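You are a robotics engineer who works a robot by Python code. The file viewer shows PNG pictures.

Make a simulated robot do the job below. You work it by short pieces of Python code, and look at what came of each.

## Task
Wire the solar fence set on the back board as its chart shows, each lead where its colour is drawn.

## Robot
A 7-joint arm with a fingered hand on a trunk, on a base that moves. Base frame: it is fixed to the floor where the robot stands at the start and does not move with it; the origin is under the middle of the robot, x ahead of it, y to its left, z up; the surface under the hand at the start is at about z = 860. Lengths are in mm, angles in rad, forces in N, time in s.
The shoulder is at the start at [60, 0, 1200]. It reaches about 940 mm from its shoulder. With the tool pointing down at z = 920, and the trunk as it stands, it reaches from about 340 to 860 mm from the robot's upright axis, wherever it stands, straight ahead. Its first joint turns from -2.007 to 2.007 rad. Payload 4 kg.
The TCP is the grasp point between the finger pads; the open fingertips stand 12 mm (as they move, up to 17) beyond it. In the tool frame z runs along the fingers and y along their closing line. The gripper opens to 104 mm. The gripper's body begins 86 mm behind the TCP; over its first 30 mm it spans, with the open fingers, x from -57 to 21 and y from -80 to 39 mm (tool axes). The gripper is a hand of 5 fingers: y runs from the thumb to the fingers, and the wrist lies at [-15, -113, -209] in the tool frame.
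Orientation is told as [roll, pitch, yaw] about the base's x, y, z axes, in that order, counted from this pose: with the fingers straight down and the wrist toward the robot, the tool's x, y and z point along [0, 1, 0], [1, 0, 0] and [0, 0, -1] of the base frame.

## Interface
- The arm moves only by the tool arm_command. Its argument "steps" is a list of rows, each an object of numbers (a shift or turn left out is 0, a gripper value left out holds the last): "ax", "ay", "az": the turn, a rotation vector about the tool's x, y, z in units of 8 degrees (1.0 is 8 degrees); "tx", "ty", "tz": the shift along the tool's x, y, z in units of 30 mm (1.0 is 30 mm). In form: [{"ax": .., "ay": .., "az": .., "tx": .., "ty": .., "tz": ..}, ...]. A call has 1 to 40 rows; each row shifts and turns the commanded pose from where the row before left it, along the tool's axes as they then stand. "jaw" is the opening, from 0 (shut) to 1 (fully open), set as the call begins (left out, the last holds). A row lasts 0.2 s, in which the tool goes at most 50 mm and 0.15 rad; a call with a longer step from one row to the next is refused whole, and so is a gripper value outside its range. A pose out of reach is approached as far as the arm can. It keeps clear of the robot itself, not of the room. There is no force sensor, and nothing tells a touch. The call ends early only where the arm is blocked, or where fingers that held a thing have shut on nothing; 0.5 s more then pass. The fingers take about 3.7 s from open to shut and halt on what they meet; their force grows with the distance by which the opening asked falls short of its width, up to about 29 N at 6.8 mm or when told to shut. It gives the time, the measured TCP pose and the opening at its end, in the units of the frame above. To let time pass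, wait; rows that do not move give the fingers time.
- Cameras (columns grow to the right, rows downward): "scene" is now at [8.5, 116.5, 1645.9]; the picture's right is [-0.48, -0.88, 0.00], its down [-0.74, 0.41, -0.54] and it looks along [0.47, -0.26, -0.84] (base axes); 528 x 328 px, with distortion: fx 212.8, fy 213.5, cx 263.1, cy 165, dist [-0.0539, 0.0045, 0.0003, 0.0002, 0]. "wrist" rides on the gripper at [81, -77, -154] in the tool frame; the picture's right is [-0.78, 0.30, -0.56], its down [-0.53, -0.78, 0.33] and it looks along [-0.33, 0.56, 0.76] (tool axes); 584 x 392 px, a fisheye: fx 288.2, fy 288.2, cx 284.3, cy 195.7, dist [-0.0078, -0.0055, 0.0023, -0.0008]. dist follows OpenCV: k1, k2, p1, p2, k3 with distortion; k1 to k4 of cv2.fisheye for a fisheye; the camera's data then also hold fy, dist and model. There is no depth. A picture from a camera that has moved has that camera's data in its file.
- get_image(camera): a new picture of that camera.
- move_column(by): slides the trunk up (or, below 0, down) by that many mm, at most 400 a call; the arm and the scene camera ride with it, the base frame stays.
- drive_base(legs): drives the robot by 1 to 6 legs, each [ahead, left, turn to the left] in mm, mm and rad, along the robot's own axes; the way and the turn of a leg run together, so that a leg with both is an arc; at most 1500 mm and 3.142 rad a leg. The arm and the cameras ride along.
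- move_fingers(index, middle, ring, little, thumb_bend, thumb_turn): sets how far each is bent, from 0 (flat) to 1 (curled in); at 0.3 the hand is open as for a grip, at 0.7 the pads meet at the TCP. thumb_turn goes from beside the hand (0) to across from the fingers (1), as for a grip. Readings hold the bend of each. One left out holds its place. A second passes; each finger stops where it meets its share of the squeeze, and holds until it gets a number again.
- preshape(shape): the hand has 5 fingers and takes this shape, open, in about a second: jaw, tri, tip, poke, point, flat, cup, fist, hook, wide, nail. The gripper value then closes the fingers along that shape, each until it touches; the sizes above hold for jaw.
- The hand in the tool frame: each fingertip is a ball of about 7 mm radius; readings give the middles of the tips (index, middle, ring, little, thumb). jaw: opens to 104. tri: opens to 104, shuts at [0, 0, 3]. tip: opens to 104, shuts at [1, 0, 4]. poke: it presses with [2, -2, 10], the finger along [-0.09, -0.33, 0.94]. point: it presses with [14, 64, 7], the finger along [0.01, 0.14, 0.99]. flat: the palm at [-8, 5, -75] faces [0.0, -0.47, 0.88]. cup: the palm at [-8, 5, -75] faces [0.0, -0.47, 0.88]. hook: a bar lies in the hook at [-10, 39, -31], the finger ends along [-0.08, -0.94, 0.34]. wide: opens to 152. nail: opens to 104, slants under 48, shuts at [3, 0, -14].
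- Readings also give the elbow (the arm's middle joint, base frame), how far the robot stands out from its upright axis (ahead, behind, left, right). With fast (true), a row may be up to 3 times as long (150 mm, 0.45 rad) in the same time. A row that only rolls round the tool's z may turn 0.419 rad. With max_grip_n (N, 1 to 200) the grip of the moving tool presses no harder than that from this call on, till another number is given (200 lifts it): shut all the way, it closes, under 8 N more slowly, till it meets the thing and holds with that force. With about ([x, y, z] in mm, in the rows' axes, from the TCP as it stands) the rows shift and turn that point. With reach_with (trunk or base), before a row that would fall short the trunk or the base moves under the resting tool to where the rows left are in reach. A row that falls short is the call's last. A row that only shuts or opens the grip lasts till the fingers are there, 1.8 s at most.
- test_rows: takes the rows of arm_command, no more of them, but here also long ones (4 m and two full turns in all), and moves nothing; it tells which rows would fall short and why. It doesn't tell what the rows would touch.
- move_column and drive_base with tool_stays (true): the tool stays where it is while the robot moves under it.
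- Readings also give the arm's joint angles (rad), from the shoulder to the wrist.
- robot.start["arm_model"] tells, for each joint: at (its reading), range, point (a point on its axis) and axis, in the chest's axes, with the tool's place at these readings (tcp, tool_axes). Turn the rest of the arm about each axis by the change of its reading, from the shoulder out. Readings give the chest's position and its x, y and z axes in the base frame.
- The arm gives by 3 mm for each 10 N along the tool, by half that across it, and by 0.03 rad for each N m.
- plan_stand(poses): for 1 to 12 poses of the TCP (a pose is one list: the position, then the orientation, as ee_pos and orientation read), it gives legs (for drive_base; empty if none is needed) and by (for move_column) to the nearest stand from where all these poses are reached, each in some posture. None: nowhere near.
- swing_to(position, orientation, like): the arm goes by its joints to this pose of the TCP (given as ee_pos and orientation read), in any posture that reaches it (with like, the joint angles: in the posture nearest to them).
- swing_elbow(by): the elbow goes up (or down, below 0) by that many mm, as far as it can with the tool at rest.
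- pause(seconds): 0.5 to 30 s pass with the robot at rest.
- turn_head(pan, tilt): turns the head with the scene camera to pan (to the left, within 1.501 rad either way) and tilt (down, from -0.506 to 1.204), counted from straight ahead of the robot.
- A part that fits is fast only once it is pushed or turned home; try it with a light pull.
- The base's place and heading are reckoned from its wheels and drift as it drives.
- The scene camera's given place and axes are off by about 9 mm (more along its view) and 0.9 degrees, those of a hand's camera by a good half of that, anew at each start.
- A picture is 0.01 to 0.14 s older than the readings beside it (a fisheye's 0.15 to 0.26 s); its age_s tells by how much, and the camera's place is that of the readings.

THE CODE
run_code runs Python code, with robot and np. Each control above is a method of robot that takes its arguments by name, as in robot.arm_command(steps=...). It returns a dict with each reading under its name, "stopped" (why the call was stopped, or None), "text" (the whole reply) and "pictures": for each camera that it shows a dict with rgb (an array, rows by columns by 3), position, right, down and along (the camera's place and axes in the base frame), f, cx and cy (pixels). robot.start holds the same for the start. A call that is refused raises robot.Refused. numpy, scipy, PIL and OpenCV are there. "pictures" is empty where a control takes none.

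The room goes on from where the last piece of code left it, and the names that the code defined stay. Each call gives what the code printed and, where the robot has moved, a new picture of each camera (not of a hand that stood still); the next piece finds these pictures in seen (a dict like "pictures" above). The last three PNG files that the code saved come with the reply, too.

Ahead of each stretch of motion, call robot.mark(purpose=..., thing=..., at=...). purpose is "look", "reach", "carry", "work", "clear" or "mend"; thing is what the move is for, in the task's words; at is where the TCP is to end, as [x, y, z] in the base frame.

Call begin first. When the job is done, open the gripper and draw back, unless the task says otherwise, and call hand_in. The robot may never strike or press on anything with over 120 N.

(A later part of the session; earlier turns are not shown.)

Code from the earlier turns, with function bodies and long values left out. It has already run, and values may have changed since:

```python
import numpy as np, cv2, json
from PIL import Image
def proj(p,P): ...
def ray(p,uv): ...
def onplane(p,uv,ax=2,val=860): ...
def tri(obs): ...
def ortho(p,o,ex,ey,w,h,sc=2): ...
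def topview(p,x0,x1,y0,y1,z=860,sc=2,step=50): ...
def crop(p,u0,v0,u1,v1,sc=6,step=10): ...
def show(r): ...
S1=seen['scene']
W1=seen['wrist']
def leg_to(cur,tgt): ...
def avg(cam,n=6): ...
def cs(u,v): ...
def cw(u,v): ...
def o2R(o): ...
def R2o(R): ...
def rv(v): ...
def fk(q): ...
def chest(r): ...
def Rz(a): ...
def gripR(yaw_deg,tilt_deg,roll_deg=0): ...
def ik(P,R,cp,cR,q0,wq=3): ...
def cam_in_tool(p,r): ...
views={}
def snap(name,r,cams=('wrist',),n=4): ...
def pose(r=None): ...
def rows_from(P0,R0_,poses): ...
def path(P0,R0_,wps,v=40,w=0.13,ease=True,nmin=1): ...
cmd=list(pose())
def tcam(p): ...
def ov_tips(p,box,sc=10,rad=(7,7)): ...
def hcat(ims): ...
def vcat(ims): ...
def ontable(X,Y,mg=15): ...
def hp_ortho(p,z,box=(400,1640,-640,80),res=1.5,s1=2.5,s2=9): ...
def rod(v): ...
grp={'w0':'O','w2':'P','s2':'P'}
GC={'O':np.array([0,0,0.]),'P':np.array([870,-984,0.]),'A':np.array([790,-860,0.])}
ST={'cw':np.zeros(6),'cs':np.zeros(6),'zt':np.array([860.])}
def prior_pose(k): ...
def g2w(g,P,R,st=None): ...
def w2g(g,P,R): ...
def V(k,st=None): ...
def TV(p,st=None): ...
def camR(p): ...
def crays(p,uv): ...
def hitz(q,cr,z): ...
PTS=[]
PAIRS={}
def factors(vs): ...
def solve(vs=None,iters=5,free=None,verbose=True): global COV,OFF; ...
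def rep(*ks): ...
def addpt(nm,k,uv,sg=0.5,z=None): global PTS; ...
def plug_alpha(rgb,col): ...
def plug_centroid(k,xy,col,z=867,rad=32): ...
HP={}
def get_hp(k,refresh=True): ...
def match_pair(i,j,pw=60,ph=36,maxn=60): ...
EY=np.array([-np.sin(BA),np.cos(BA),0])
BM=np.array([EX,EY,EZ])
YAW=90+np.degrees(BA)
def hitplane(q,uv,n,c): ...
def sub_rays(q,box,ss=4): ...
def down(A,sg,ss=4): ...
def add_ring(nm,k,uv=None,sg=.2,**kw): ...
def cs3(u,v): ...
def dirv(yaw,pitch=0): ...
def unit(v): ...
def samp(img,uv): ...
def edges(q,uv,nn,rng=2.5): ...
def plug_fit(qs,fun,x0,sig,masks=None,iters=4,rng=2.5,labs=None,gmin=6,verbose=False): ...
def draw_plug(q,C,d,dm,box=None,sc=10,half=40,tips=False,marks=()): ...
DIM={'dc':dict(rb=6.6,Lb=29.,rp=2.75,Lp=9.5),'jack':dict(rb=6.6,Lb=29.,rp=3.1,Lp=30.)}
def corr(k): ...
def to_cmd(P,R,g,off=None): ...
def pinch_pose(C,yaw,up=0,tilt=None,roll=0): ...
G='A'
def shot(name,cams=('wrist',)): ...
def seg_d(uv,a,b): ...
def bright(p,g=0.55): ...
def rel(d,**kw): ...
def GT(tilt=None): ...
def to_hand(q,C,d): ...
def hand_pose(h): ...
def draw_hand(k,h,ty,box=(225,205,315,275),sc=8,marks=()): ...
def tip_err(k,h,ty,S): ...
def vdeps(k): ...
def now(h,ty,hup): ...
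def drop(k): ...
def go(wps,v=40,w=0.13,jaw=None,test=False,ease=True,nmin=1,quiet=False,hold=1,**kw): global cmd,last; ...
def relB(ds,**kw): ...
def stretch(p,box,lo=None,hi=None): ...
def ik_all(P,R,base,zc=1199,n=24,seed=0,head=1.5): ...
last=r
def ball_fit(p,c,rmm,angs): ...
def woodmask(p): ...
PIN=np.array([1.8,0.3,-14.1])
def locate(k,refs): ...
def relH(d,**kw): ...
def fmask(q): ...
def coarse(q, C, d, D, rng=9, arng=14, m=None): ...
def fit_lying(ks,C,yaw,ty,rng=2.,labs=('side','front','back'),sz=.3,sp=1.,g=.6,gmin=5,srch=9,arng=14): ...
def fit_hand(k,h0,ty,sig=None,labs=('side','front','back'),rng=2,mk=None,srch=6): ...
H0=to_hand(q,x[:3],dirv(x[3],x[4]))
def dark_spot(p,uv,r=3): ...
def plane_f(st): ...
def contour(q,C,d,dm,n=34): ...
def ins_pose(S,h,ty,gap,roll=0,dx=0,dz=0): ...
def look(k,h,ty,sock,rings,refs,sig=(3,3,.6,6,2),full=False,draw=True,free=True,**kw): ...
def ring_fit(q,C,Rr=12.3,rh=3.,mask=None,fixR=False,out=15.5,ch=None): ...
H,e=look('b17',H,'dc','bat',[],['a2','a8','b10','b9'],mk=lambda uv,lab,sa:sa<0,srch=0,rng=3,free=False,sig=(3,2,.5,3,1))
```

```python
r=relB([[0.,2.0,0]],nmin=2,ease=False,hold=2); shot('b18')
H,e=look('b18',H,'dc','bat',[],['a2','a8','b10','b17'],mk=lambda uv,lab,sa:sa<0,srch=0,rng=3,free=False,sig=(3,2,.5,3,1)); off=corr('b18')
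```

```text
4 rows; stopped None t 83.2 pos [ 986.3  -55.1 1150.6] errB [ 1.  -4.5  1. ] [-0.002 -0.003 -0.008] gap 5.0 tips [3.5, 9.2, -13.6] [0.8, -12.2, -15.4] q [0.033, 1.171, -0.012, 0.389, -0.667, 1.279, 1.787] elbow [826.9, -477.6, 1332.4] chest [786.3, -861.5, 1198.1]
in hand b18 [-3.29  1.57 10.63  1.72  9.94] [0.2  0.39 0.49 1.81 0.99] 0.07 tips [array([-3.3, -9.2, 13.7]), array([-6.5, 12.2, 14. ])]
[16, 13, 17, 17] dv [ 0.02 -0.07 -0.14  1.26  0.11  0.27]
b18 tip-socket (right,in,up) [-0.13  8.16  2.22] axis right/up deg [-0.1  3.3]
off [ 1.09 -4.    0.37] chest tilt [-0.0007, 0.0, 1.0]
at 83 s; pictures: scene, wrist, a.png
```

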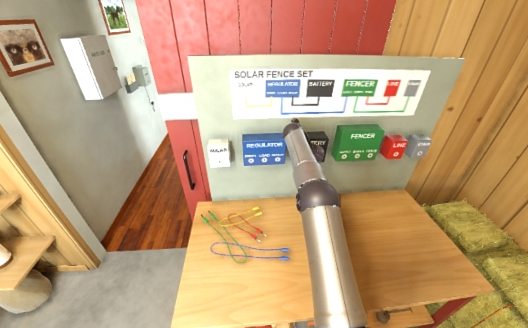

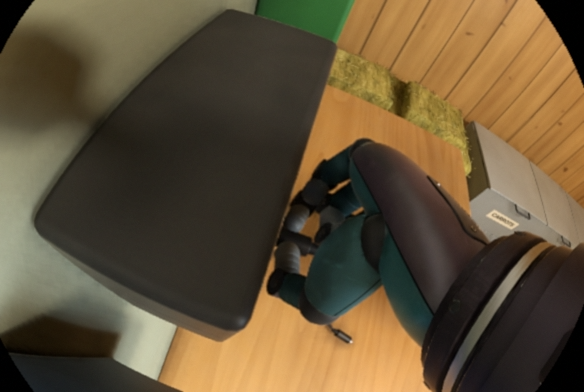

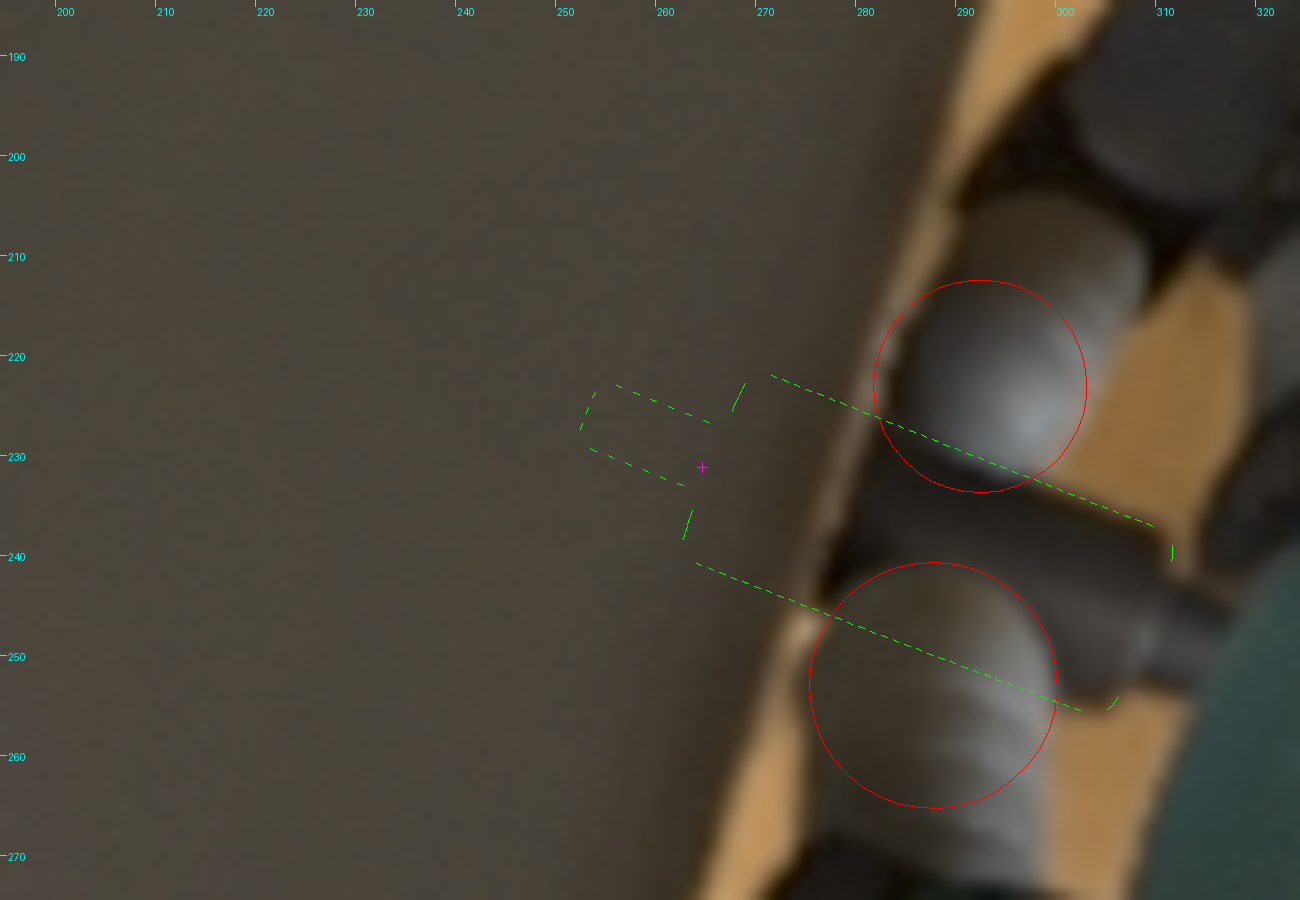

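```python
r=relB([[0.,-5.8,0]],nmin=3,ease=False,hold=2); shot('b19')
H,e=look('b19',H,'dc','bat',[],['a2','a8','b10','b17'],mk=lambda uv,lab,sa:sa<0,srch=0,rng=3,free=False,sig=(3,2,.5,3,1)); off=corr('b19')
```

```text
5 rows; stopped None t 85.3 pos [ 984.3  -57.2 1149.9] errB [-0.8 -0.9  0.3] [-0.002 -0.003 -0.003] gap 5.7 tips [3.5, 9.2, -13.6] [4.3, -12.7, -14.8] q [0.03, 1.133, -0.017, 0.459, -0.668, 1.251, 1.808] elbow [826.5, -483.9, 1347.3] chest [788.4, -858.7, 1198.9]
in hand b19 [-1.5   1.36 10.67 -0.12 10.  ] [0.17 0.39 0.49 1.69 0.99] 0.12 tips [array([-3.3, -9.2, 13.7]), array([-3.2, 12.7, 15.1])]
[15, 13, 17, 18] dv [ 0.3   0.82 -0.03  0.51 -0.22 -1.61]
b19 tip-socket (right,in,up) [-0.49  7.98  1.86] axis right/up deg [1.6 3.4]
off [-0.22 -0.13  0.16] chest tilt [-0.0002, 0.0023, 1.0]
at 85 s; pictures: scene, wrist, a.png
```

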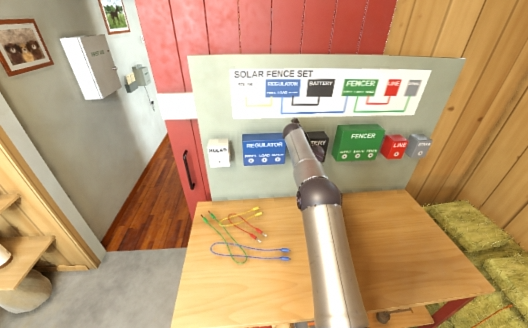

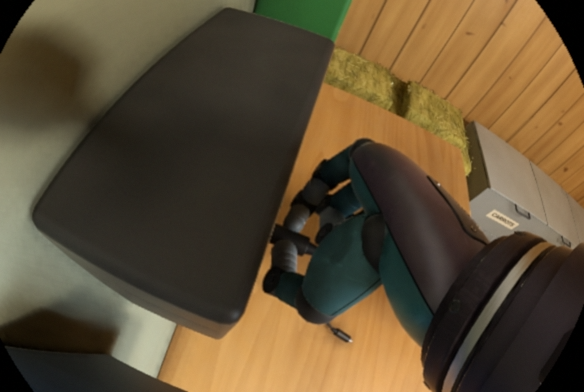

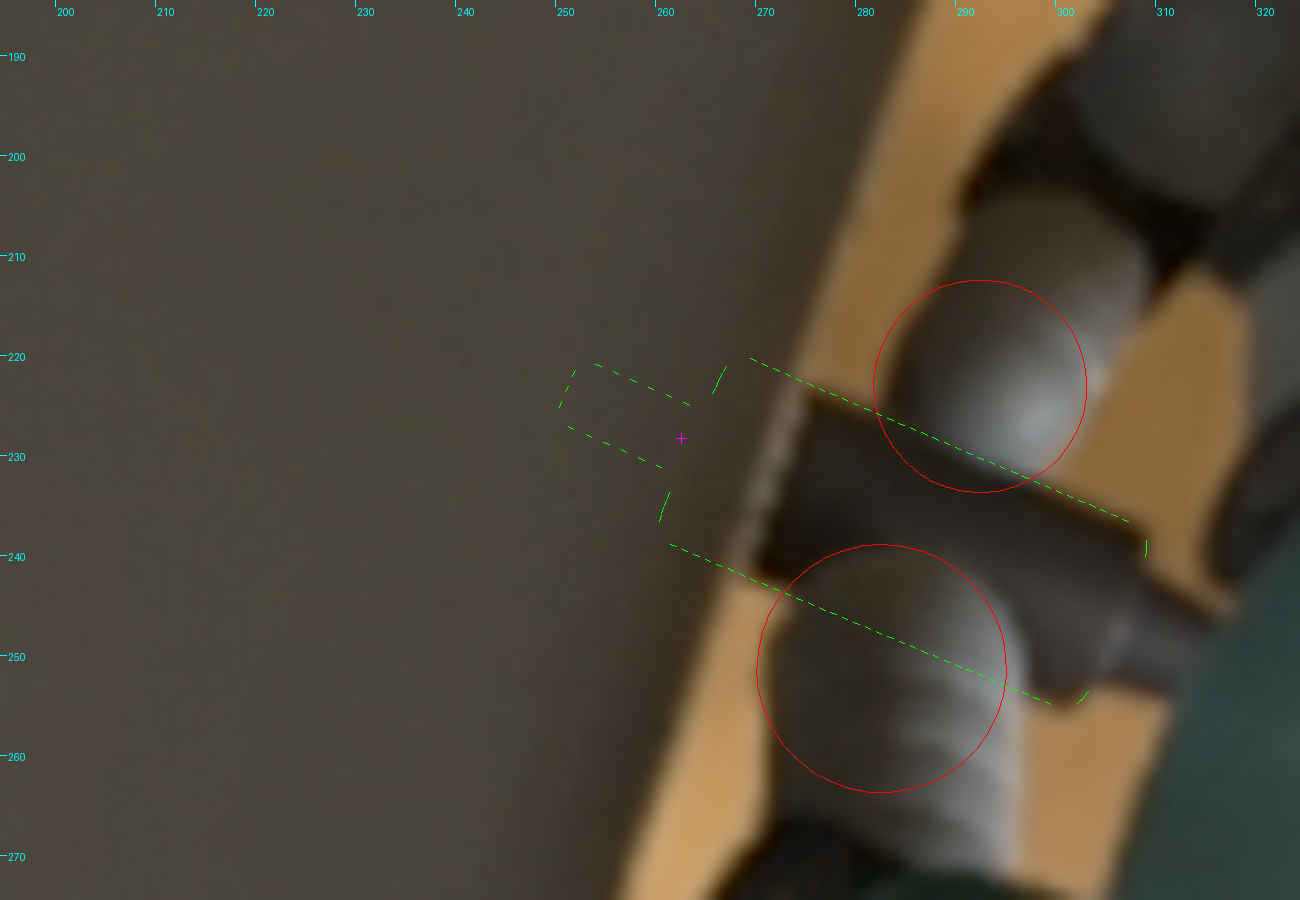

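```python
r=relB([[0.,-1.5,-.5]],nmin=1,ease=False,hold=2); shot('b20')
H,e=look('b20',H,'dc','bat',[],['a2','a8','b10','b17'],mk=lambda uv,lab,sa:sa<3,srch=0,rng=3,free=False,sig=(3,2,.5,3,1)); off=corr('b20')
```

```text
3 rows; stopped None t 86.8 pos [ 984.1  -57.5 1149.9] errB [-1.   0.3  0.8] [-0.002 -0.003 -0.002] gap 5.6 tips [3.5, 9.2, -13.6] [4.3, -12.7, -14.8] q [0.03, 1.121, -0.017, 0.478, -0.668, 1.243, 1.813] elbow [825.9, -489.8, 1351.7] chest [787.5, -858.6, 1197.6]
in hand b20 [-1.23  1.49 10.7   0.3   9.95] [0.18 0.39 0.49 1.68 0.99] 0.12 tips [array([-3.3, -9.2, 13.7]), array([-3.2, 12.7, 15.1])]
[16, 14, 18, 18] dv [ 0.29  0.98 -0.24  0.79 -0.24 -0.67]
b20 tip-socket (right,in,up) [-1.01  8.07  1.64] axis right/up deg [1.  3.4]
off [-0.4   1.18  0.44] chest tilt [-0.0002, 0.0031, 1.0]
at 87 s; pictures: scene, wrist, a.png
```

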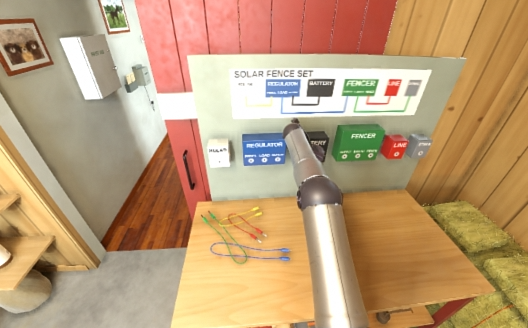

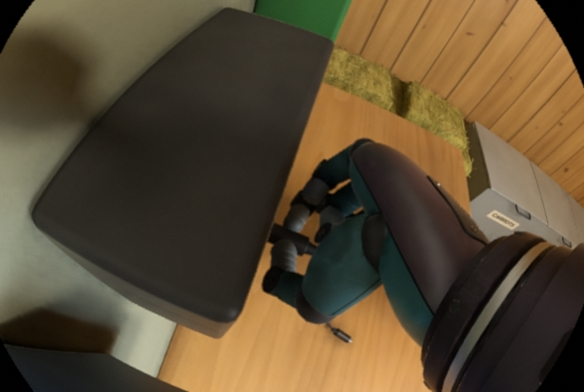

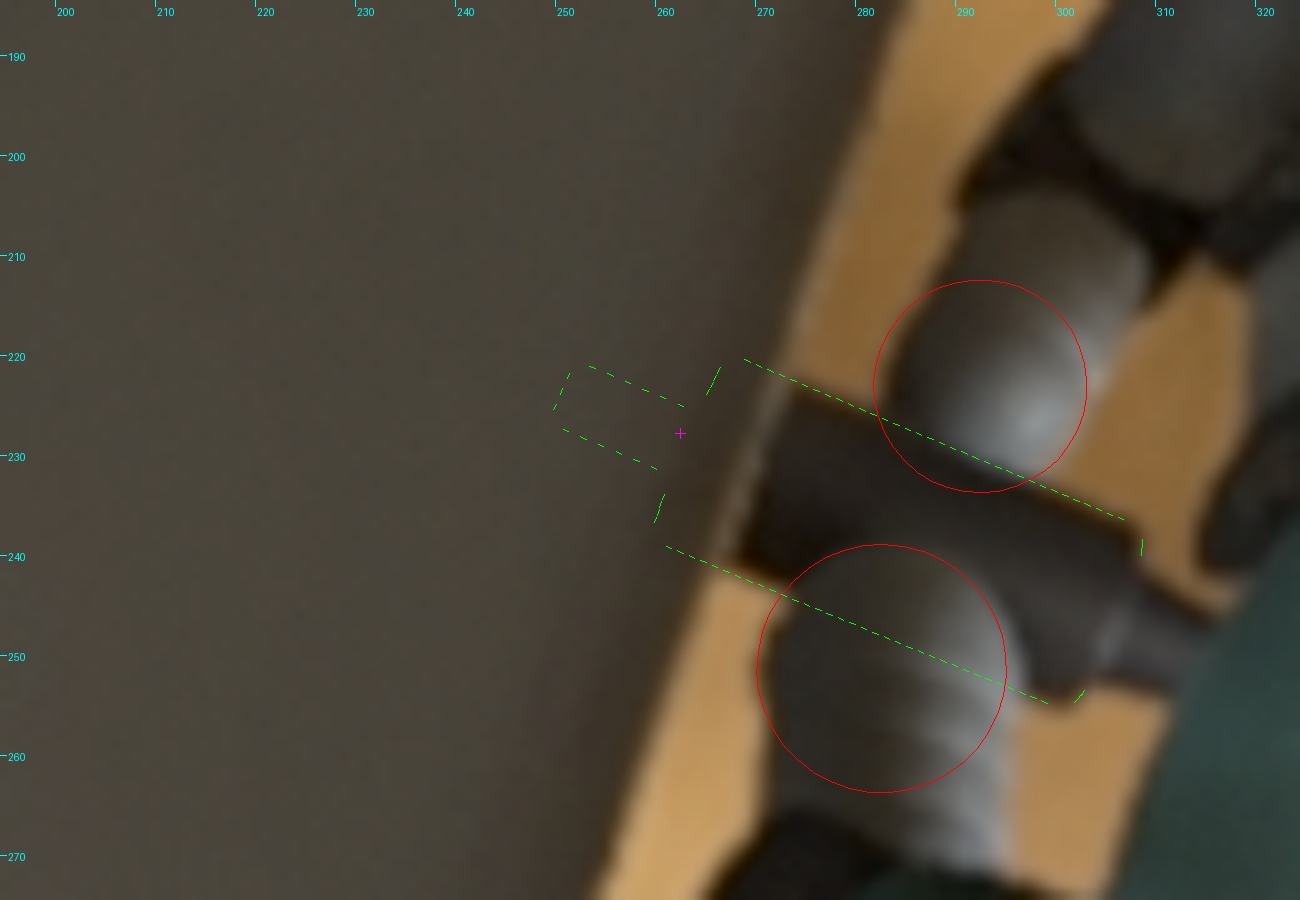

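```python
robot.mark(purpose="clear",thing="black plug in the BATTERY socket",at=(cmd[0]+BM.T@[-45,-85,40]).tolist())
r=relB([[0,0.8,0]],jaw=0.2,hold=1)
r=relB([[0,-6,24],[-45,-85,40]],v=22,hold=2); shot('c0',('wrist','scene'))
locate('c0',['a2','a8','b9'])
q=V('c0'); S=ST['pbat']
draw_plug(bright(q,.7),S-EY*(14.5+.9),EY,DIM['dc'],sc=10,half=45).save('a.png')
hcat([topview(V('b20'),830,1080,-350,-50,z=866,sc=3),topview(q,830,1080,-350,-50,z=866,sc=3)]).save('b.png')
```

```text
2 rows; stopped None t 88.5 pos [ 985.   -56.5 1148.9] errB [-0.2  0.5 -0.2] [ 0.    -0.006 -0.006] gap 21.1 tips [1.8, 18.9, -12.9] [2.1, -17.2, -14.6] q [0.03, 1.126, -0.019, 0.473, -0.668, 1.244, 1.813] elbow [821.8, -486.7, 1348.1] chest [787.8, -859.2, 1199.5]
10 rows; stopped None t 91.4 pos [ 934.3 -137.9 1187.7] errB [ 0.1  0.7 -1.4] [ 0.    -0.006 -0.006] gap 20.8 tips [1.8, 18.9, -12.9] [2.1, -17.2, -14.6] q [-0.044, 0.757, -0.009, 1.031, -0.742, 1.15, 2.005] elbow [798.7, -560.3, 1453.6] chest [787.5, -859.6, 1199.7]
[34, 23, 23] dv [-0.77 -1.27  0.33 -0.84  1.46  0.32]
at 91 s; pictures: scene, wrist, a.png, b.png
```

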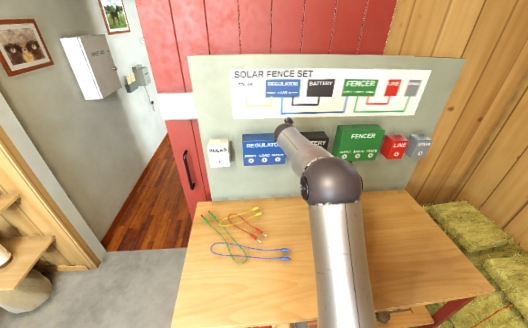

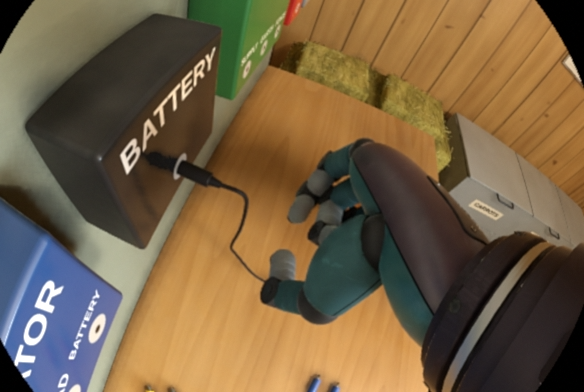

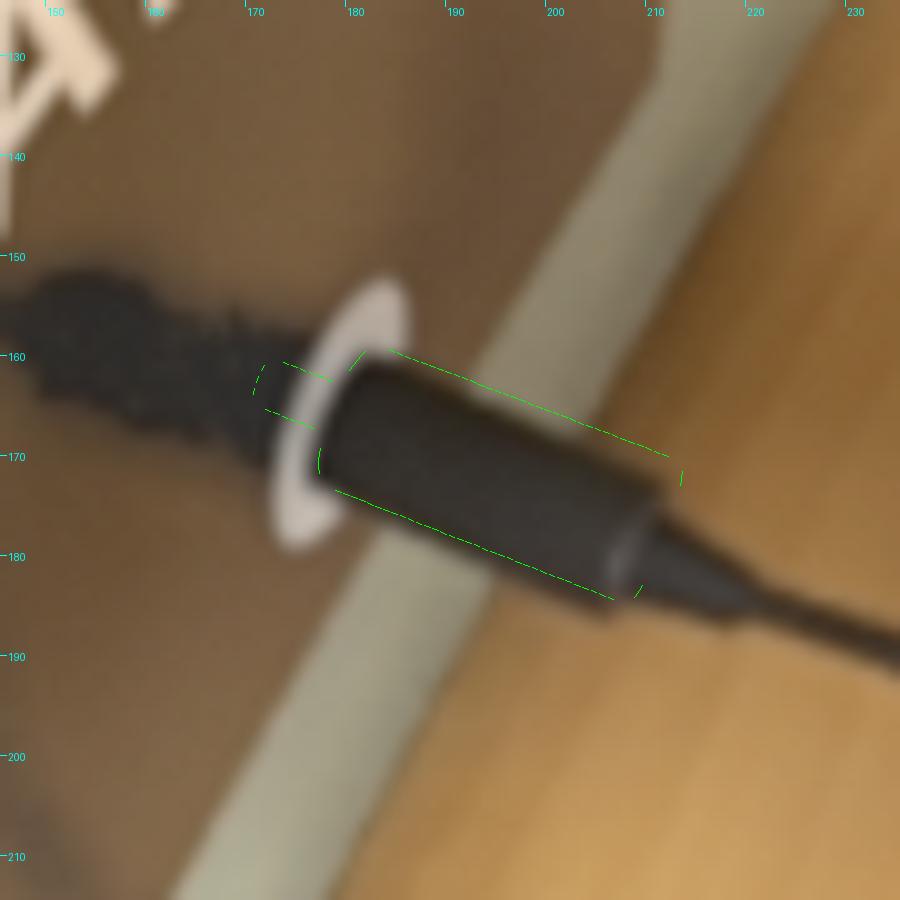

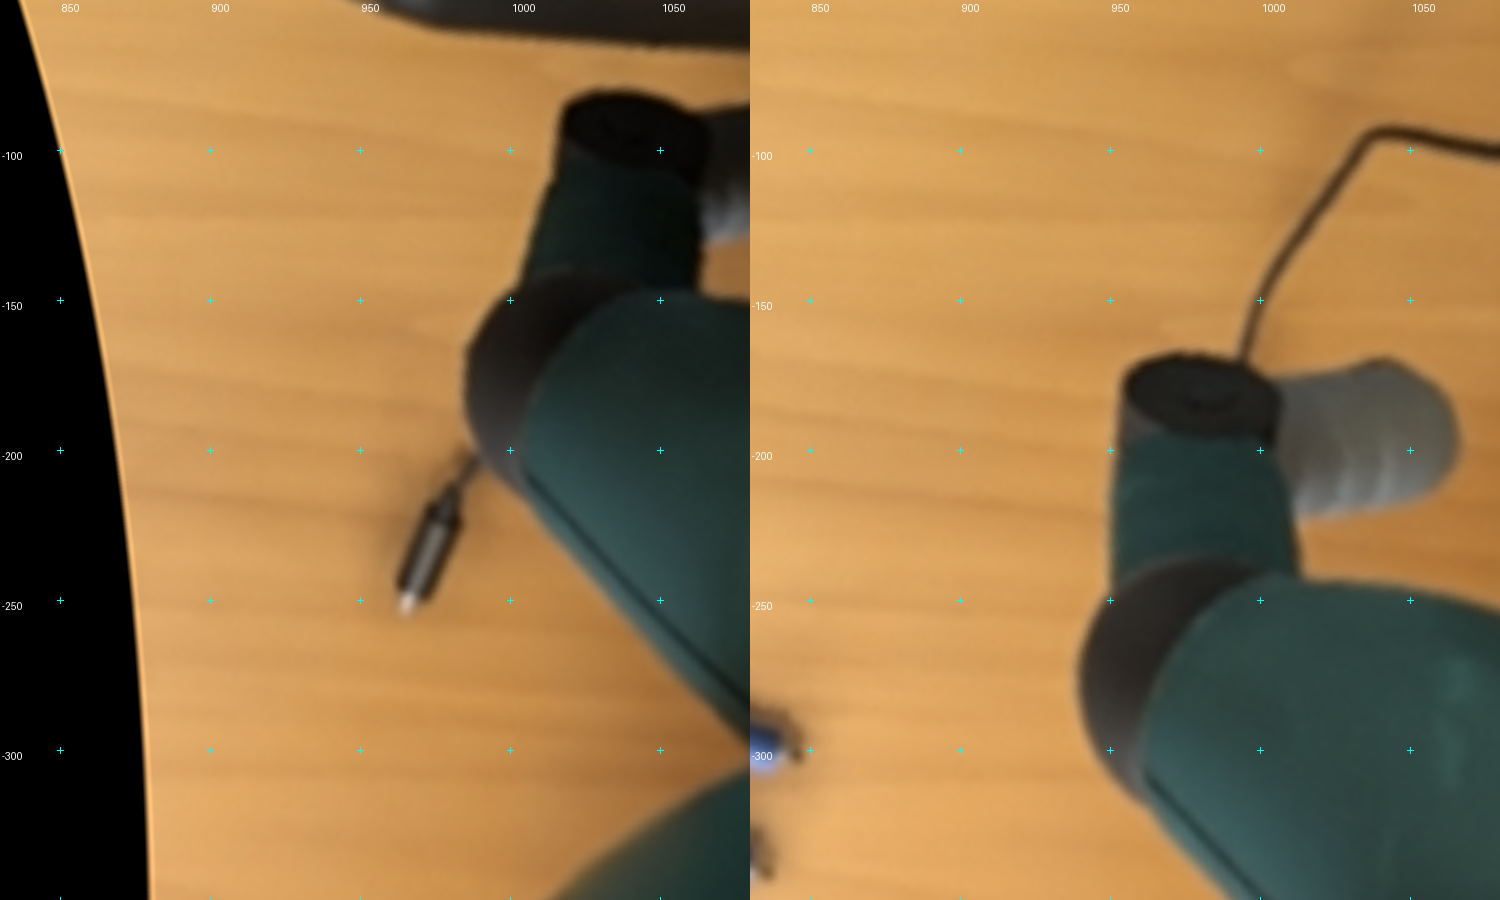

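```python
for k in ['b10','b11','b12','b13','b14','b15','b16','b17','b18','b19']: drop(k)
xk=fit_lying(['b20'],[973,-235],244,'dc',srch=4); drop('b20')
add_ring('rbat','c0'); add_ring('supply','c0'); add_ring('earth','c0')
solve(iters=3); rep('cw','zt','plane'); ZT=ST['zt'][0]
mv=['w0','w2','a1','a2','a3','a4','a5','a8','a9','a12','b0','b1','b2','b8','b9','c0']
Hs=[];Ws=[]
for k in mv:
    q,z,Hh,M,X,Y=get_hp(k); d2=(X-q['position'][0])**2+(Y-q['position'][1])**2+(q['position'][2]-z)**2; fp=d2/(q['position'][2]-z)/288
    big=cv2.dilate((np.abs(Hh)>.075).astype(np.uint8),np.ones((19,19),np.uint8))>0
    Hs.append(Hh); Ws.append(M*(~big)/(1+(fp/3.)**2)**2)
Hs=np.array(Hs);Ws=np.array(Ws); W_=Ws.copy()
for it in range(4):
    MAP=(Hs*W_).sum(0)/(W_.sum(0)+1e-9)
    W_=np.array([w/(1+cv2.GaussianBlur((h-MAP)**2*(w>0),(0,0),5)/.004**2) for h,w in zip(Hs,Ws)])
MAPM=Ws.sum(0)>.02
Image.fromarray(np.clip(128+MAP*MAPM*6000,0,255).astype(np.uint8)).resize((1240,720)).save('a.png')
views['map']=dict(model='radial',f=3000.,fy=3000.,cx=0.,cy=0.,dist=np.zeros(5),position=np.array([1000,-280,ZT+1000.]),Rc=np.diag([1.,-1,-1]))
HP['map']=(views['map'],ZT,MAP,MAPM,X,Y)
MAPOBS={}
_factors=factors
def factors(vs):
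    F=_factors(vs)
    for k,(XY,rj,L) in MAPOBS.items():
        if k in vs: F.append((['v'+k,'g'+grp[k],'cw'],lambda st,k=k,XY=XY,rj=rj,L=L:np.einsum('nij,nj->ni',L,XY-hitz(V(k,st),rj,ZT)[:,:2]).ravel()*1.5))
    return F
def map_match(k):
    get_hp(k); n=match_pair('map',k)
    if ('map',k) in PAIRS:
        ri,rj,L=PAIRS.pop(('map',k)); MAPOBS[k]=(hitz(views['map'],ri,ZT)[:,:2],rj,L)
    HP.pop(k); return n
def resolve(k,iters=2):
    g=grp[k]; vs=[k] if g=='A' else [v for v in views if grp.get(v)==g and (v in MAPOBS or v==k or any(t[1]==v for t in PTS))][-14:]
    if k not in vs: vs.append(k)
    solve(vs=vs,iters=iters,free=['v'+v for v in vs]+([] if g=='A' else ['g'+g]),verbose=False)
def locate(k,refs=None,twice=False):
    n=map_match(k); resolve(k)
    if twice or np.abs(ST['v'+k][3:]).max()>3: n=map_match(k); resolve(k)
    print(k,n,'dv',ST['v'+k].round(2),'g',ST['g'+grp[k]].round(2))
print(ST['vc0'],ST['vb9']); locate('c0'); locate('b9')
def B2W(x,y,z=0): return BM.T@np.array([x,y,z],float)
print('base in board frame',BM@[790.2,-860.7,0], 'front edge',[BM@onplane(V('b8'),uv,2,ZT) for uv in[(163.5,230),(167,340)]])
TILT=30; NOSE=3.5
for bx in(915,940):
    b=B2W(bx,-778)
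    print(bx,b); 
    for nm,(P,R) in [('pick',pinch_pose([xk[0],xk[1],868],xk[3])),('ins',ins_pose(ST['prbat'],[-1.5,1.3,9.7,1,11],'dc',-13))]:
        for a in ik_all(P,R,b[:2],1199,n=6): print('  ',nm,a)
```

```text
plug [ 972.94 -233.35  866.44  247.38   -0.15] [0.16 0.34 0.31 0.76 1.02] 0.21
rbat c0 [ 97.01 328.24] R 12.52 rms 9.5 B [ 836.001   29.941 1160.059]
supply c0 [246.49  68.83] R 12.18 rms 6.7 B [1150.899   30.687 1160.04 ]
earth c0 [263.46  47.17] R 12.21 rms 6.9 B [1215.795   30.826 1160.053]
chi2/m 0.29 3003
cw [-0.24 -5.08 -6.16 -8.33 -0.66  1.2 ] +- [0.31 0.2  0.51 0.44 0.67 0.94]
zt [859.95] +- [0.62]
plane [  30.32 1160.03    1.14] +- [0.31 0.59 1.24]
[-0.362 -1.224  0.394 -0.64   1.5    0.238] [-1.096  0.531 -0.705 -0.126  0.806 -0.034]
c0 41 dv [-0.43 -1.27  0.33 -0.49  1.4   0.26] g [-0.  0. -0.]
b9 35 dv [-1.02  0.51 -0.75  0.    0.9  -0.12] g [-0.  0. -0.]
base in board frame [ 850.415 -801.258    0.   ] front edge [array([ 736.634, -498.153,  859.947]), array([ 932.036, -498.444,  859.947])]
915 [ 856.299 -842.177    0.   ]
   pick (array([ 0.4 ,  1.62,  0.32,  0.42,  0.32,  1.59, -1.48]), 0.38, array([1019., -472., 1181.]))
   pick (array([ 0.25,  1.63, -0.42,  0.42, -2.08, -1.69,  1.54]), 0.32, array([ 970., -452., 1178.]))
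   pick (array([ 0.46,  1.66,  0.66,  0.42, -0.02,  1.58, -1.41]), 0.38, array([1039., -484., 1168.]))
   ins (array([-0.44,  1.27, -1.  ,  0.36,  0.23,  1.44,  1.88]), 0.32, array([ 740., -472., 1303.]))
   ins (array([-0.37,  1.21, -0.46,  0.36, -0.29,  1.44,  1.97]), 0.32, array([ 765., -471., 1323.]))
940 [ 881.233 -843.986    0.   ]
   pick (array([ 0.37,  1.58,  0.29,  0.51,  0.37,  1.53, -1.48]), 0.48, array([1035., -469., 1196.]))
   pick (array([ 0.19,  1.59, -0.41,  0.51, -2.08, -1.65,  1.53]), 0.36, array([ 977., -448., 1192.]))
   pick (array([ 0.46,  1.63,  0.66,  0.51, -0.02,  1.51, -1.38]), 0.48, array([1062., -484., 1180.]))
   ins (array([-0.41,  1.31, -0.94,  0.21,  0.19,  1.53,  1.93]), 0.17, array([ 774., -466., 1289.]))
   ins (array([-0.35,  1.27, -0.27,  0.21, -0.47,  1.54,  1.99]), 0.17, array([ 793., -464., 1302.]))
at 91 s; pictures: a.png
```

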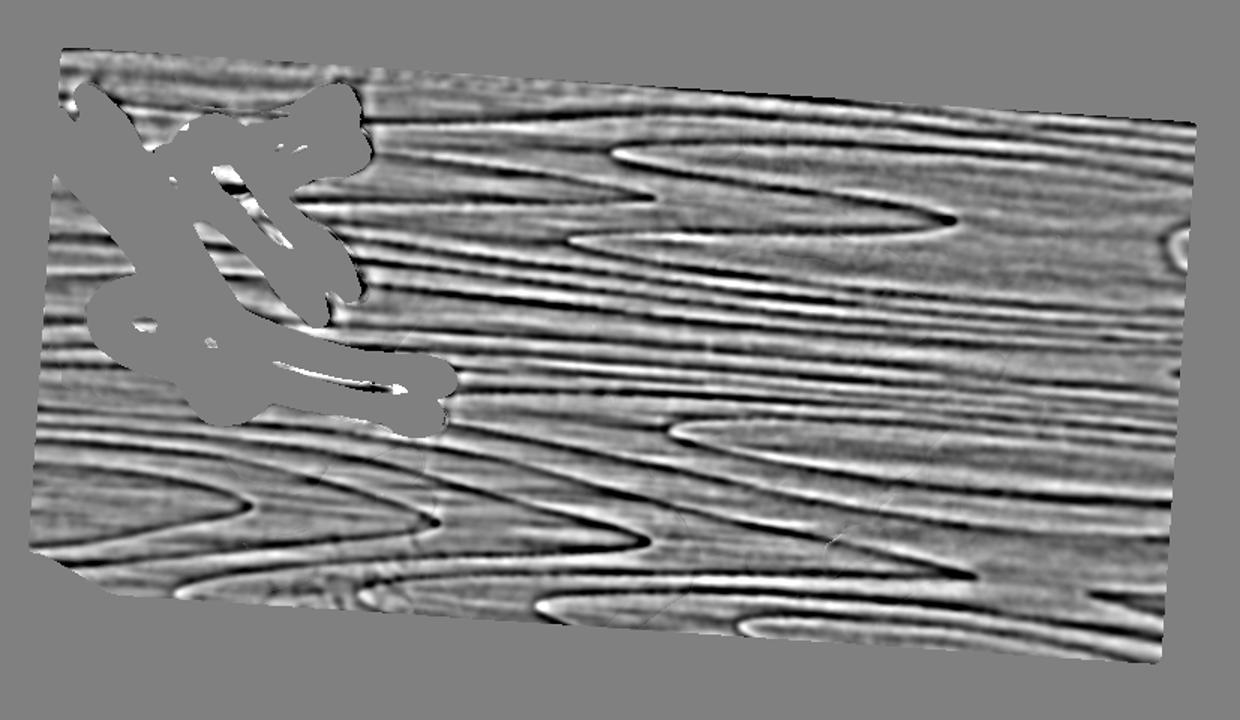

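```python
views['s1']=S1; grp['s1']='Q'; views['w1']=W1; grp['w1']='Q'; W1['r']=dict(ee_pos=[524.2,-1096.6,1245.7],orientation=[-.001,.002,-.024]); GC['Q']=np.array([0,-1000,0.]); ST['gQ']=np.zeros(3)
hcat([crop(S1,110,130,200,300,6),crop(W1,0,0,200,260,4,step=20)]).save('a.png')
q=V('s1')
for nm,uv,z in [('top corner',(134.5,246),860),('top far',(110,69),860),('leg foot',(191,270),0),('far foot',(157,148),0),('shelf',(183,260),140),('shelf far',(155,150),140)]: print(nm,BM@onplane(q,uv,2,z))
q=V('w1')
for nm,uv,z in [('leg foot',(20,250),0),('far foot',(152,88),0),('shelf',(18,240),140),('shelf far',(151,78),140)]: print(nm,BM@onplane(q,uv,2,z))
```

```text
top corner [ 396.471 -520.933  860.   ]
top far [1602.938 -508.481  860.   ]
leg foot [ 424.671 -483.373    0.   ]
far foot [1624.031 -468.972    0.   ]
shelf [ 475.327 -484.933  140.   ]
shelf far [1476.622 -482.987  140.   ]
leg foot [ 429.426 -484.76     0.   ]
far foot [1607.045 -472.433    0.   ]
shelf [ 465.407 -501.309  140.   ]
shelf far [1551.146 -470.97   140.   ]
at 91 s; pictures: a.png
```

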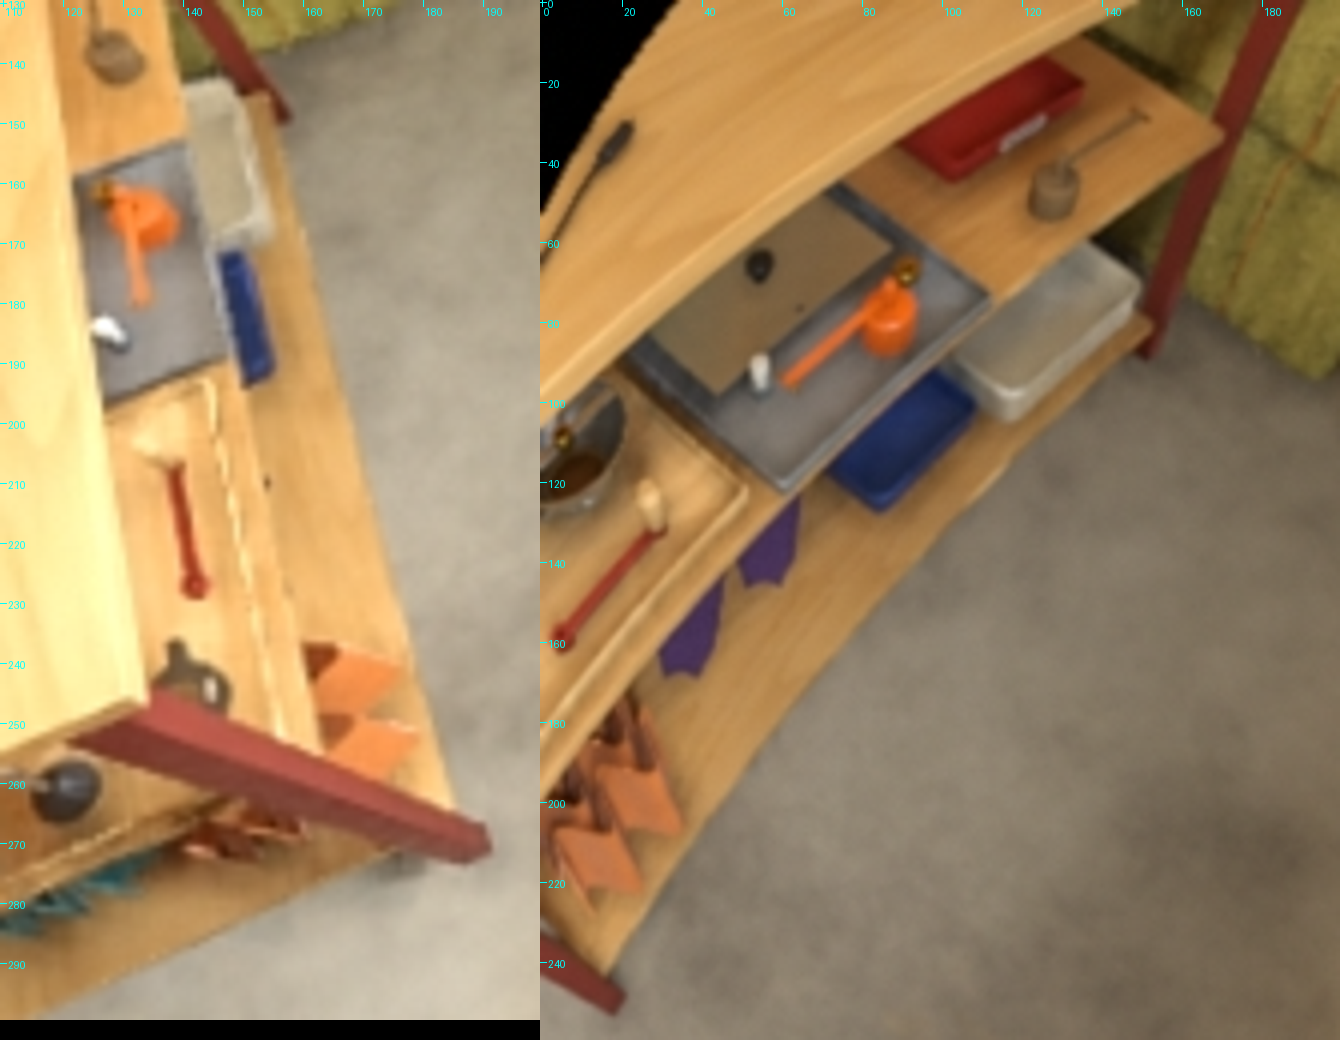

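```python
ng=0
def base_true():
    x,y,h=last['robot x, y, heading']; P,R=g2w(G,np.array([x,y,0.]),Rz(h)); return P,np.arctan2(R[1,0],R[0,0])
def drive_to(bx,by=-776,head=None,**kw):
    global G,ng,last,cmd
    P,h=base_true(); T=B2W(bx,by); head=np.radians(YAW) if head is None else head
    leg=leg_to([P[0],P[1],h],[T[0],T[1],head if abs(head-h)>.006 else h]); old=last['robot x, y, heading']
    r=robot.drive_base(legs=[leg],**kw); last=r; new=r['robot x, y, heading']; print('leg',np.round(leg,3),r['stopped'],new,r['ee_pos'])
    ng+=1; g='G%d'%ng; GC[g]=np.array([new[0],new[1],0.]); Pn,Rn=g2w(G,GC[g],np.eye(3)); ST['g'+g]=np.r_[(Pn-GC[g])[:2],ST['g'+G][2]]; G=g
    cmd=list(pose(r)); return r
def W(P,R,off=None): return to_cmd(P,R,G,off)
robot.mark(purpose="reach",thing="black lead's second plug",at=[970,-240,855])
r=go([W([905,-270,1170],gripR(100,24)),W([880,-340,1060],gripR(180,30))],v=38,w=.13,hold=0)
drive_to(922); shot('c1',('wrist','scene')); locate('c1',twice=True); print(BM@base_true()[0])
hcat([topview(V('c1'),830,1080,-350,-50,z=866,sc=3),topview(V('c1s'),830,1080,-350,-50,z=866,sc=3)]).save('b.png')
```

```text
16 rows; stopped None t 96.0 pos [ 879.4 -338.4 1060.2] errB [-0.7  1.6  0.2] [-0.002 -0.003  0.   ] gap 20.8 tips [1.8, 18.9, -12.9] [2.1, -17.2, -14.6] q [1.351, 1.019, 1.258, 1.908, -0.555, 0.41, 0.045] elbow [1088.8, -757.0, 1382.2] chest [788.9, -859.5, 1197.7]
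leg [ 25.213 -71.601   0.   ] None [859.6, -845.3, 1.497] [953.8, -319.1, 1059.8]
c1 35 dv [-0.   -0.   -0.38  1.07 -2.14  0.02] g [-2.15 -0.7   2.46]
[ 916.425 -781.735    0.   ]
at 97 s; pictures: scene, wrist, b.png
```

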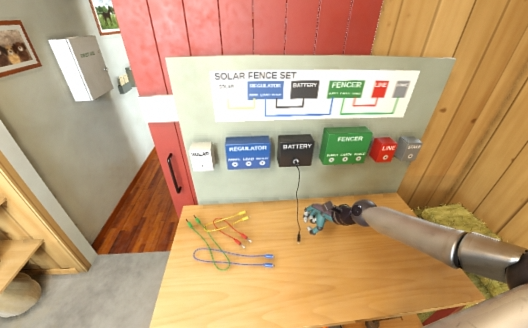

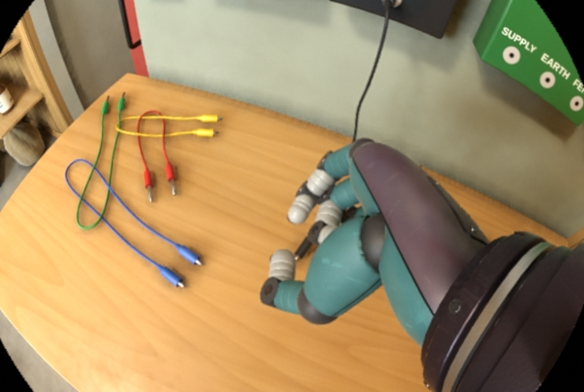

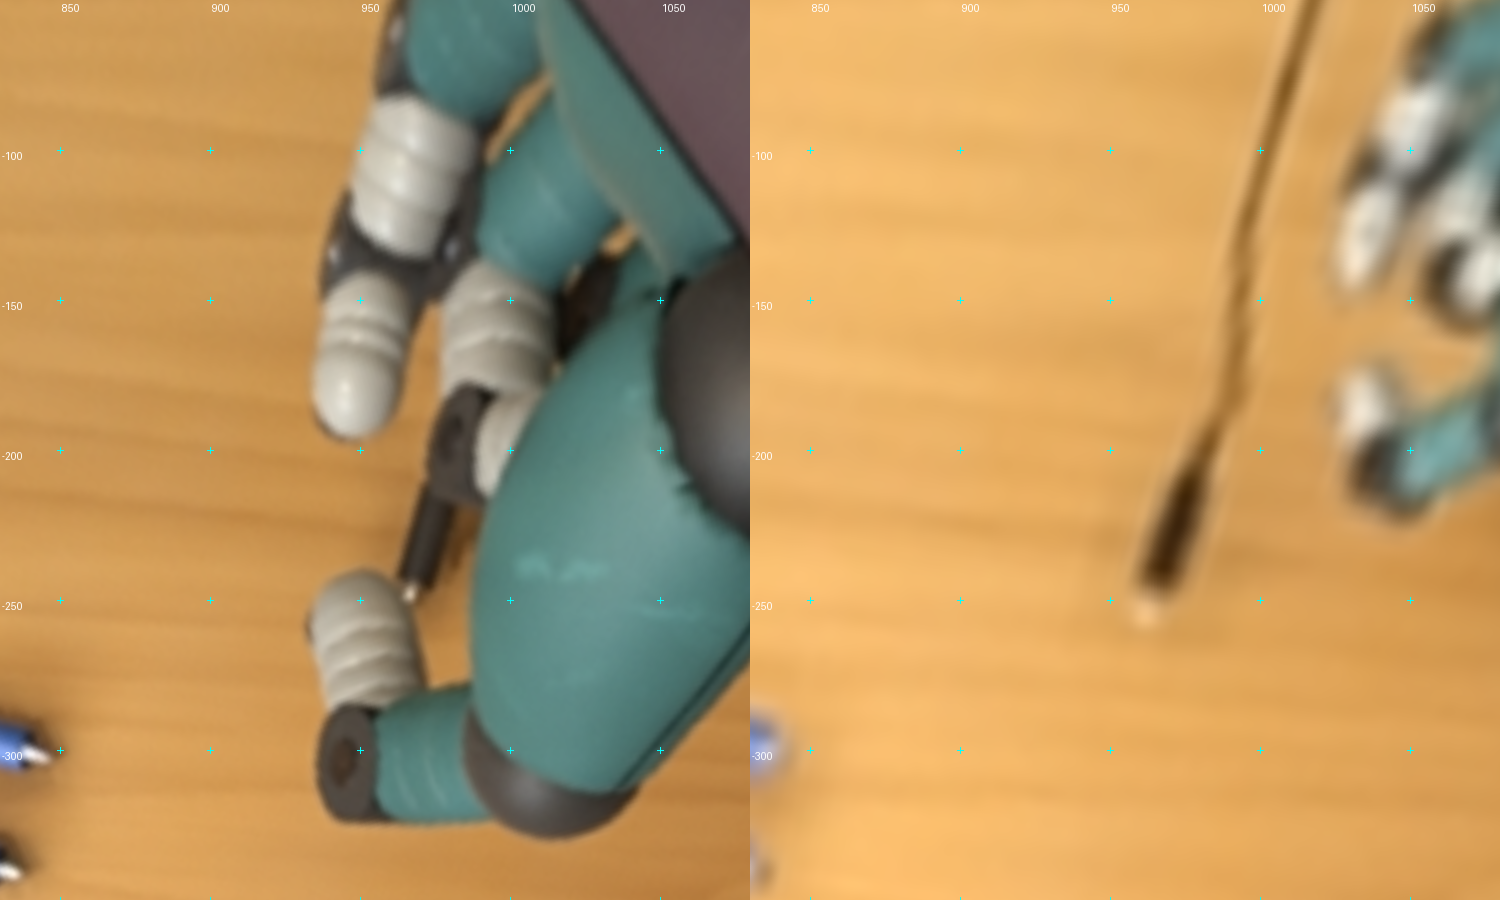

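```python
for nm in('supply','earth'): add_ring(nm,'c1')
for nm in('panel','load','rbat','supply','earth','fence'): add_ring(nm,'c1s')
resolve('c1',3); print(ST['gG1'],ST['vc1'])
def tri_curve(qa,pts,qb,poly):
    poly=np.array(poly,float); out=[]
    for uv in pts:
        v=ray(qa,uv); t=np.arange(80,900,1.); P=qa['position']+t[:,None]*v; P=P[P[:,2]>855]; u=proj(qb,P)
        d=np.min([seg_d(u,poly[i],poly[i+1]) for i in range(len(poly)-1)],0); i=d.argmin(); out.append(np.r_[P[i],d[i]])
    return np.array(out)
cab=tri_curve(V('c0'),[(240,192),(247,205),(242,226),(232,248),(245,265),(262,280)],V('c1'),[(388,0),(386,25),(375,65),(359,108),(356,125),(355,140)]); print(cab)
cab=tri_curve(V('c0'),[(240,192),(247,205),(242,226),(232,248),(245,265),(262,280)],V('c1s'),[(297,163),(299.5,172),(297.5,185),(296.5,195),(297.5,212),(299.5,229),(299,238)]); print(cab)
K=fit_lying(['c1'],[972.5,-230],250,'dc',srch=3)
Pp,Rp=pinch_pose([K[0],K[1],ZT+8.3],K[3]); print(((cab[:,:3]-Pp-Rp@PIN)@Rp@GT()).round())
d=dirv(K[3]); pre=pinch_pose(np.r_[K[:2],ZT+8.3],K[3],20)
wp=[W(pre[0]+d*60+[0,0,50],gripR(K[3]-12,30)),W(*pre)]
go(wp+[W(Pp,Rp)],test=True);
```

```text
supply c1 [511.14  54.83] R 12.31 rms 4.0 B [1151.545   30.382 1160.01 ]
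earth c1 [547.15  79.58] R 12.32 rms 6.0 B [1216.573   30.399 1160.059]
panel c1s [234.44 163.91] R 13.08 rms 9.1 B [ 713.454   29.152 1159.123]
load c1s [248.14 163.21] R 12.66 rms 8.2 B [ 773.258   29.557 1159.249]
rbat c1s [261.86 162.44] R 12.97 rms 8.6 B [ 833.705   30.114 1159.699]
supply c1s [330.98 159.39] R 12.18 rms 4.7 B [1148.837   30.913 1158.838]
earth c1s [344.63 158.68] R 12.38 rms 5.4 B [1213.918   31.326 1159.102]
fence c1s [358.   158.06] R 12.83 rms 6.0 B [1278.816   31.574 1159.108]
[-2.146 -0.457  1.72 ] [-0.458 -0.131 -0.353  0.88  -2.294  0.776]
[[ 982.525  -98.71  1154.46     0.041]
 [ 984.798 -107.332 1132.203    0.116]
 [ 986.359 -107.738 1081.343    0.003]
 [ 990.821 -101.75   993.516    0.019]
 [ 976.037 -125.527  983.152   14.54 ]
 [ 957.371 -151.819  999.181   29.941]]
[[ 988.228  -98.053 1145.076    0.013]
 [ 985.774 -107.286 1130.458    0.003]
 [ 984.671 -107.812 1084.969    0.041]
 [ 990.131 -101.81   995.392    0.003]
 [ 993.074 -127.187  929.832    0.007]
 [ 997.971 -166.757  855.555    0.102]]
plug [ 972.54 -228.89  866.44  253.91   -0.28] [0.13 0.37 0.3  0.55 1.05] 0.15
[[-130.  -21.  277.]
 [-121.  -21.  262.]
 [-120.  -22.  217.]
 [-127.  -18.  127.]
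 [-103.   -8.   62.]
 [ -67.    7.  -13.]]
14 every row is in reach
at 97 s; pictures: scene, wrist
```

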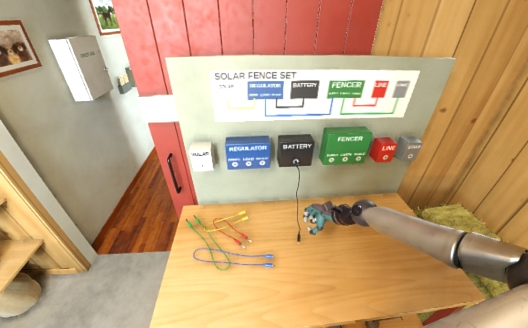

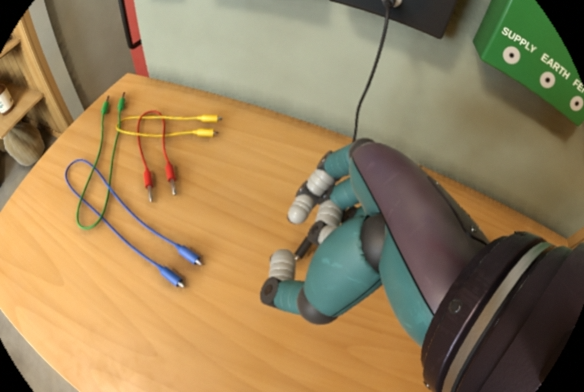

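```python
r=go(wp,v=28,w=.13,hold=2,jaw=0.22); shot('c2'); locate('c2'); off=corr('c2')
def see_plug(k,K,ty,**kw):
    global H0
    K=fit_lying([k],K,K[3],ty,**kw); q=V(k); H0=to_hand(q,K[:3],dirv(K[3],K[4])); tp=np.array([q['r']['fingertips'][i] for i in(0,4)])
    print('plug-pinch (fwd,left,up)',(H0[:3]-GT().T@tp.mean(0)).round(1),'yaw',H0[3].round(1),'tip heights',((q['P']+tp@q['R'].T)[:,2]-ZT).round(1),'chest',q['r']['chest axes'][2])
    draw_hand(k,H0,ty,box=(225 if ty=='dc' else 200,185,335,300)).save('a.png'); return K
K=see_plug('c2',K,'dc')
```

```text
15 rows; stopped None t 100.8 pos [ 973.  -231.9  875.7] errB [-1.7  2.   0.6] [ 0.    -0.002  0.001] gap 22.3 tips [2.2, 18.9, -12.8] [1.2, -18.9, -15.5] q [0.456, 1.742, 1.267, 0.307, -0.648, 1.749, -1.363] elbow [1040.7, -483.4, 1138.4] chest [861.5, -839.5, 1198.5]
c2 22 dv [ 1.24  0.23  0.49  2.7   1.96 -0.25] g [-1.33 -0.21  1.26]
plug [ 973.7  -225.24  870.82  255.82   -0.59] [0.55 0.15 1.14 0.73 1.23] 0.89
plug-pinch (fwd,left,up) [ -1.8  -1.2 -17.7] yaw 1.9 tip heights [27.6 29.5] chest [0.0003, 0.0023, 1.0]
at 101 s; pictures: scene, wrist, a.png
```

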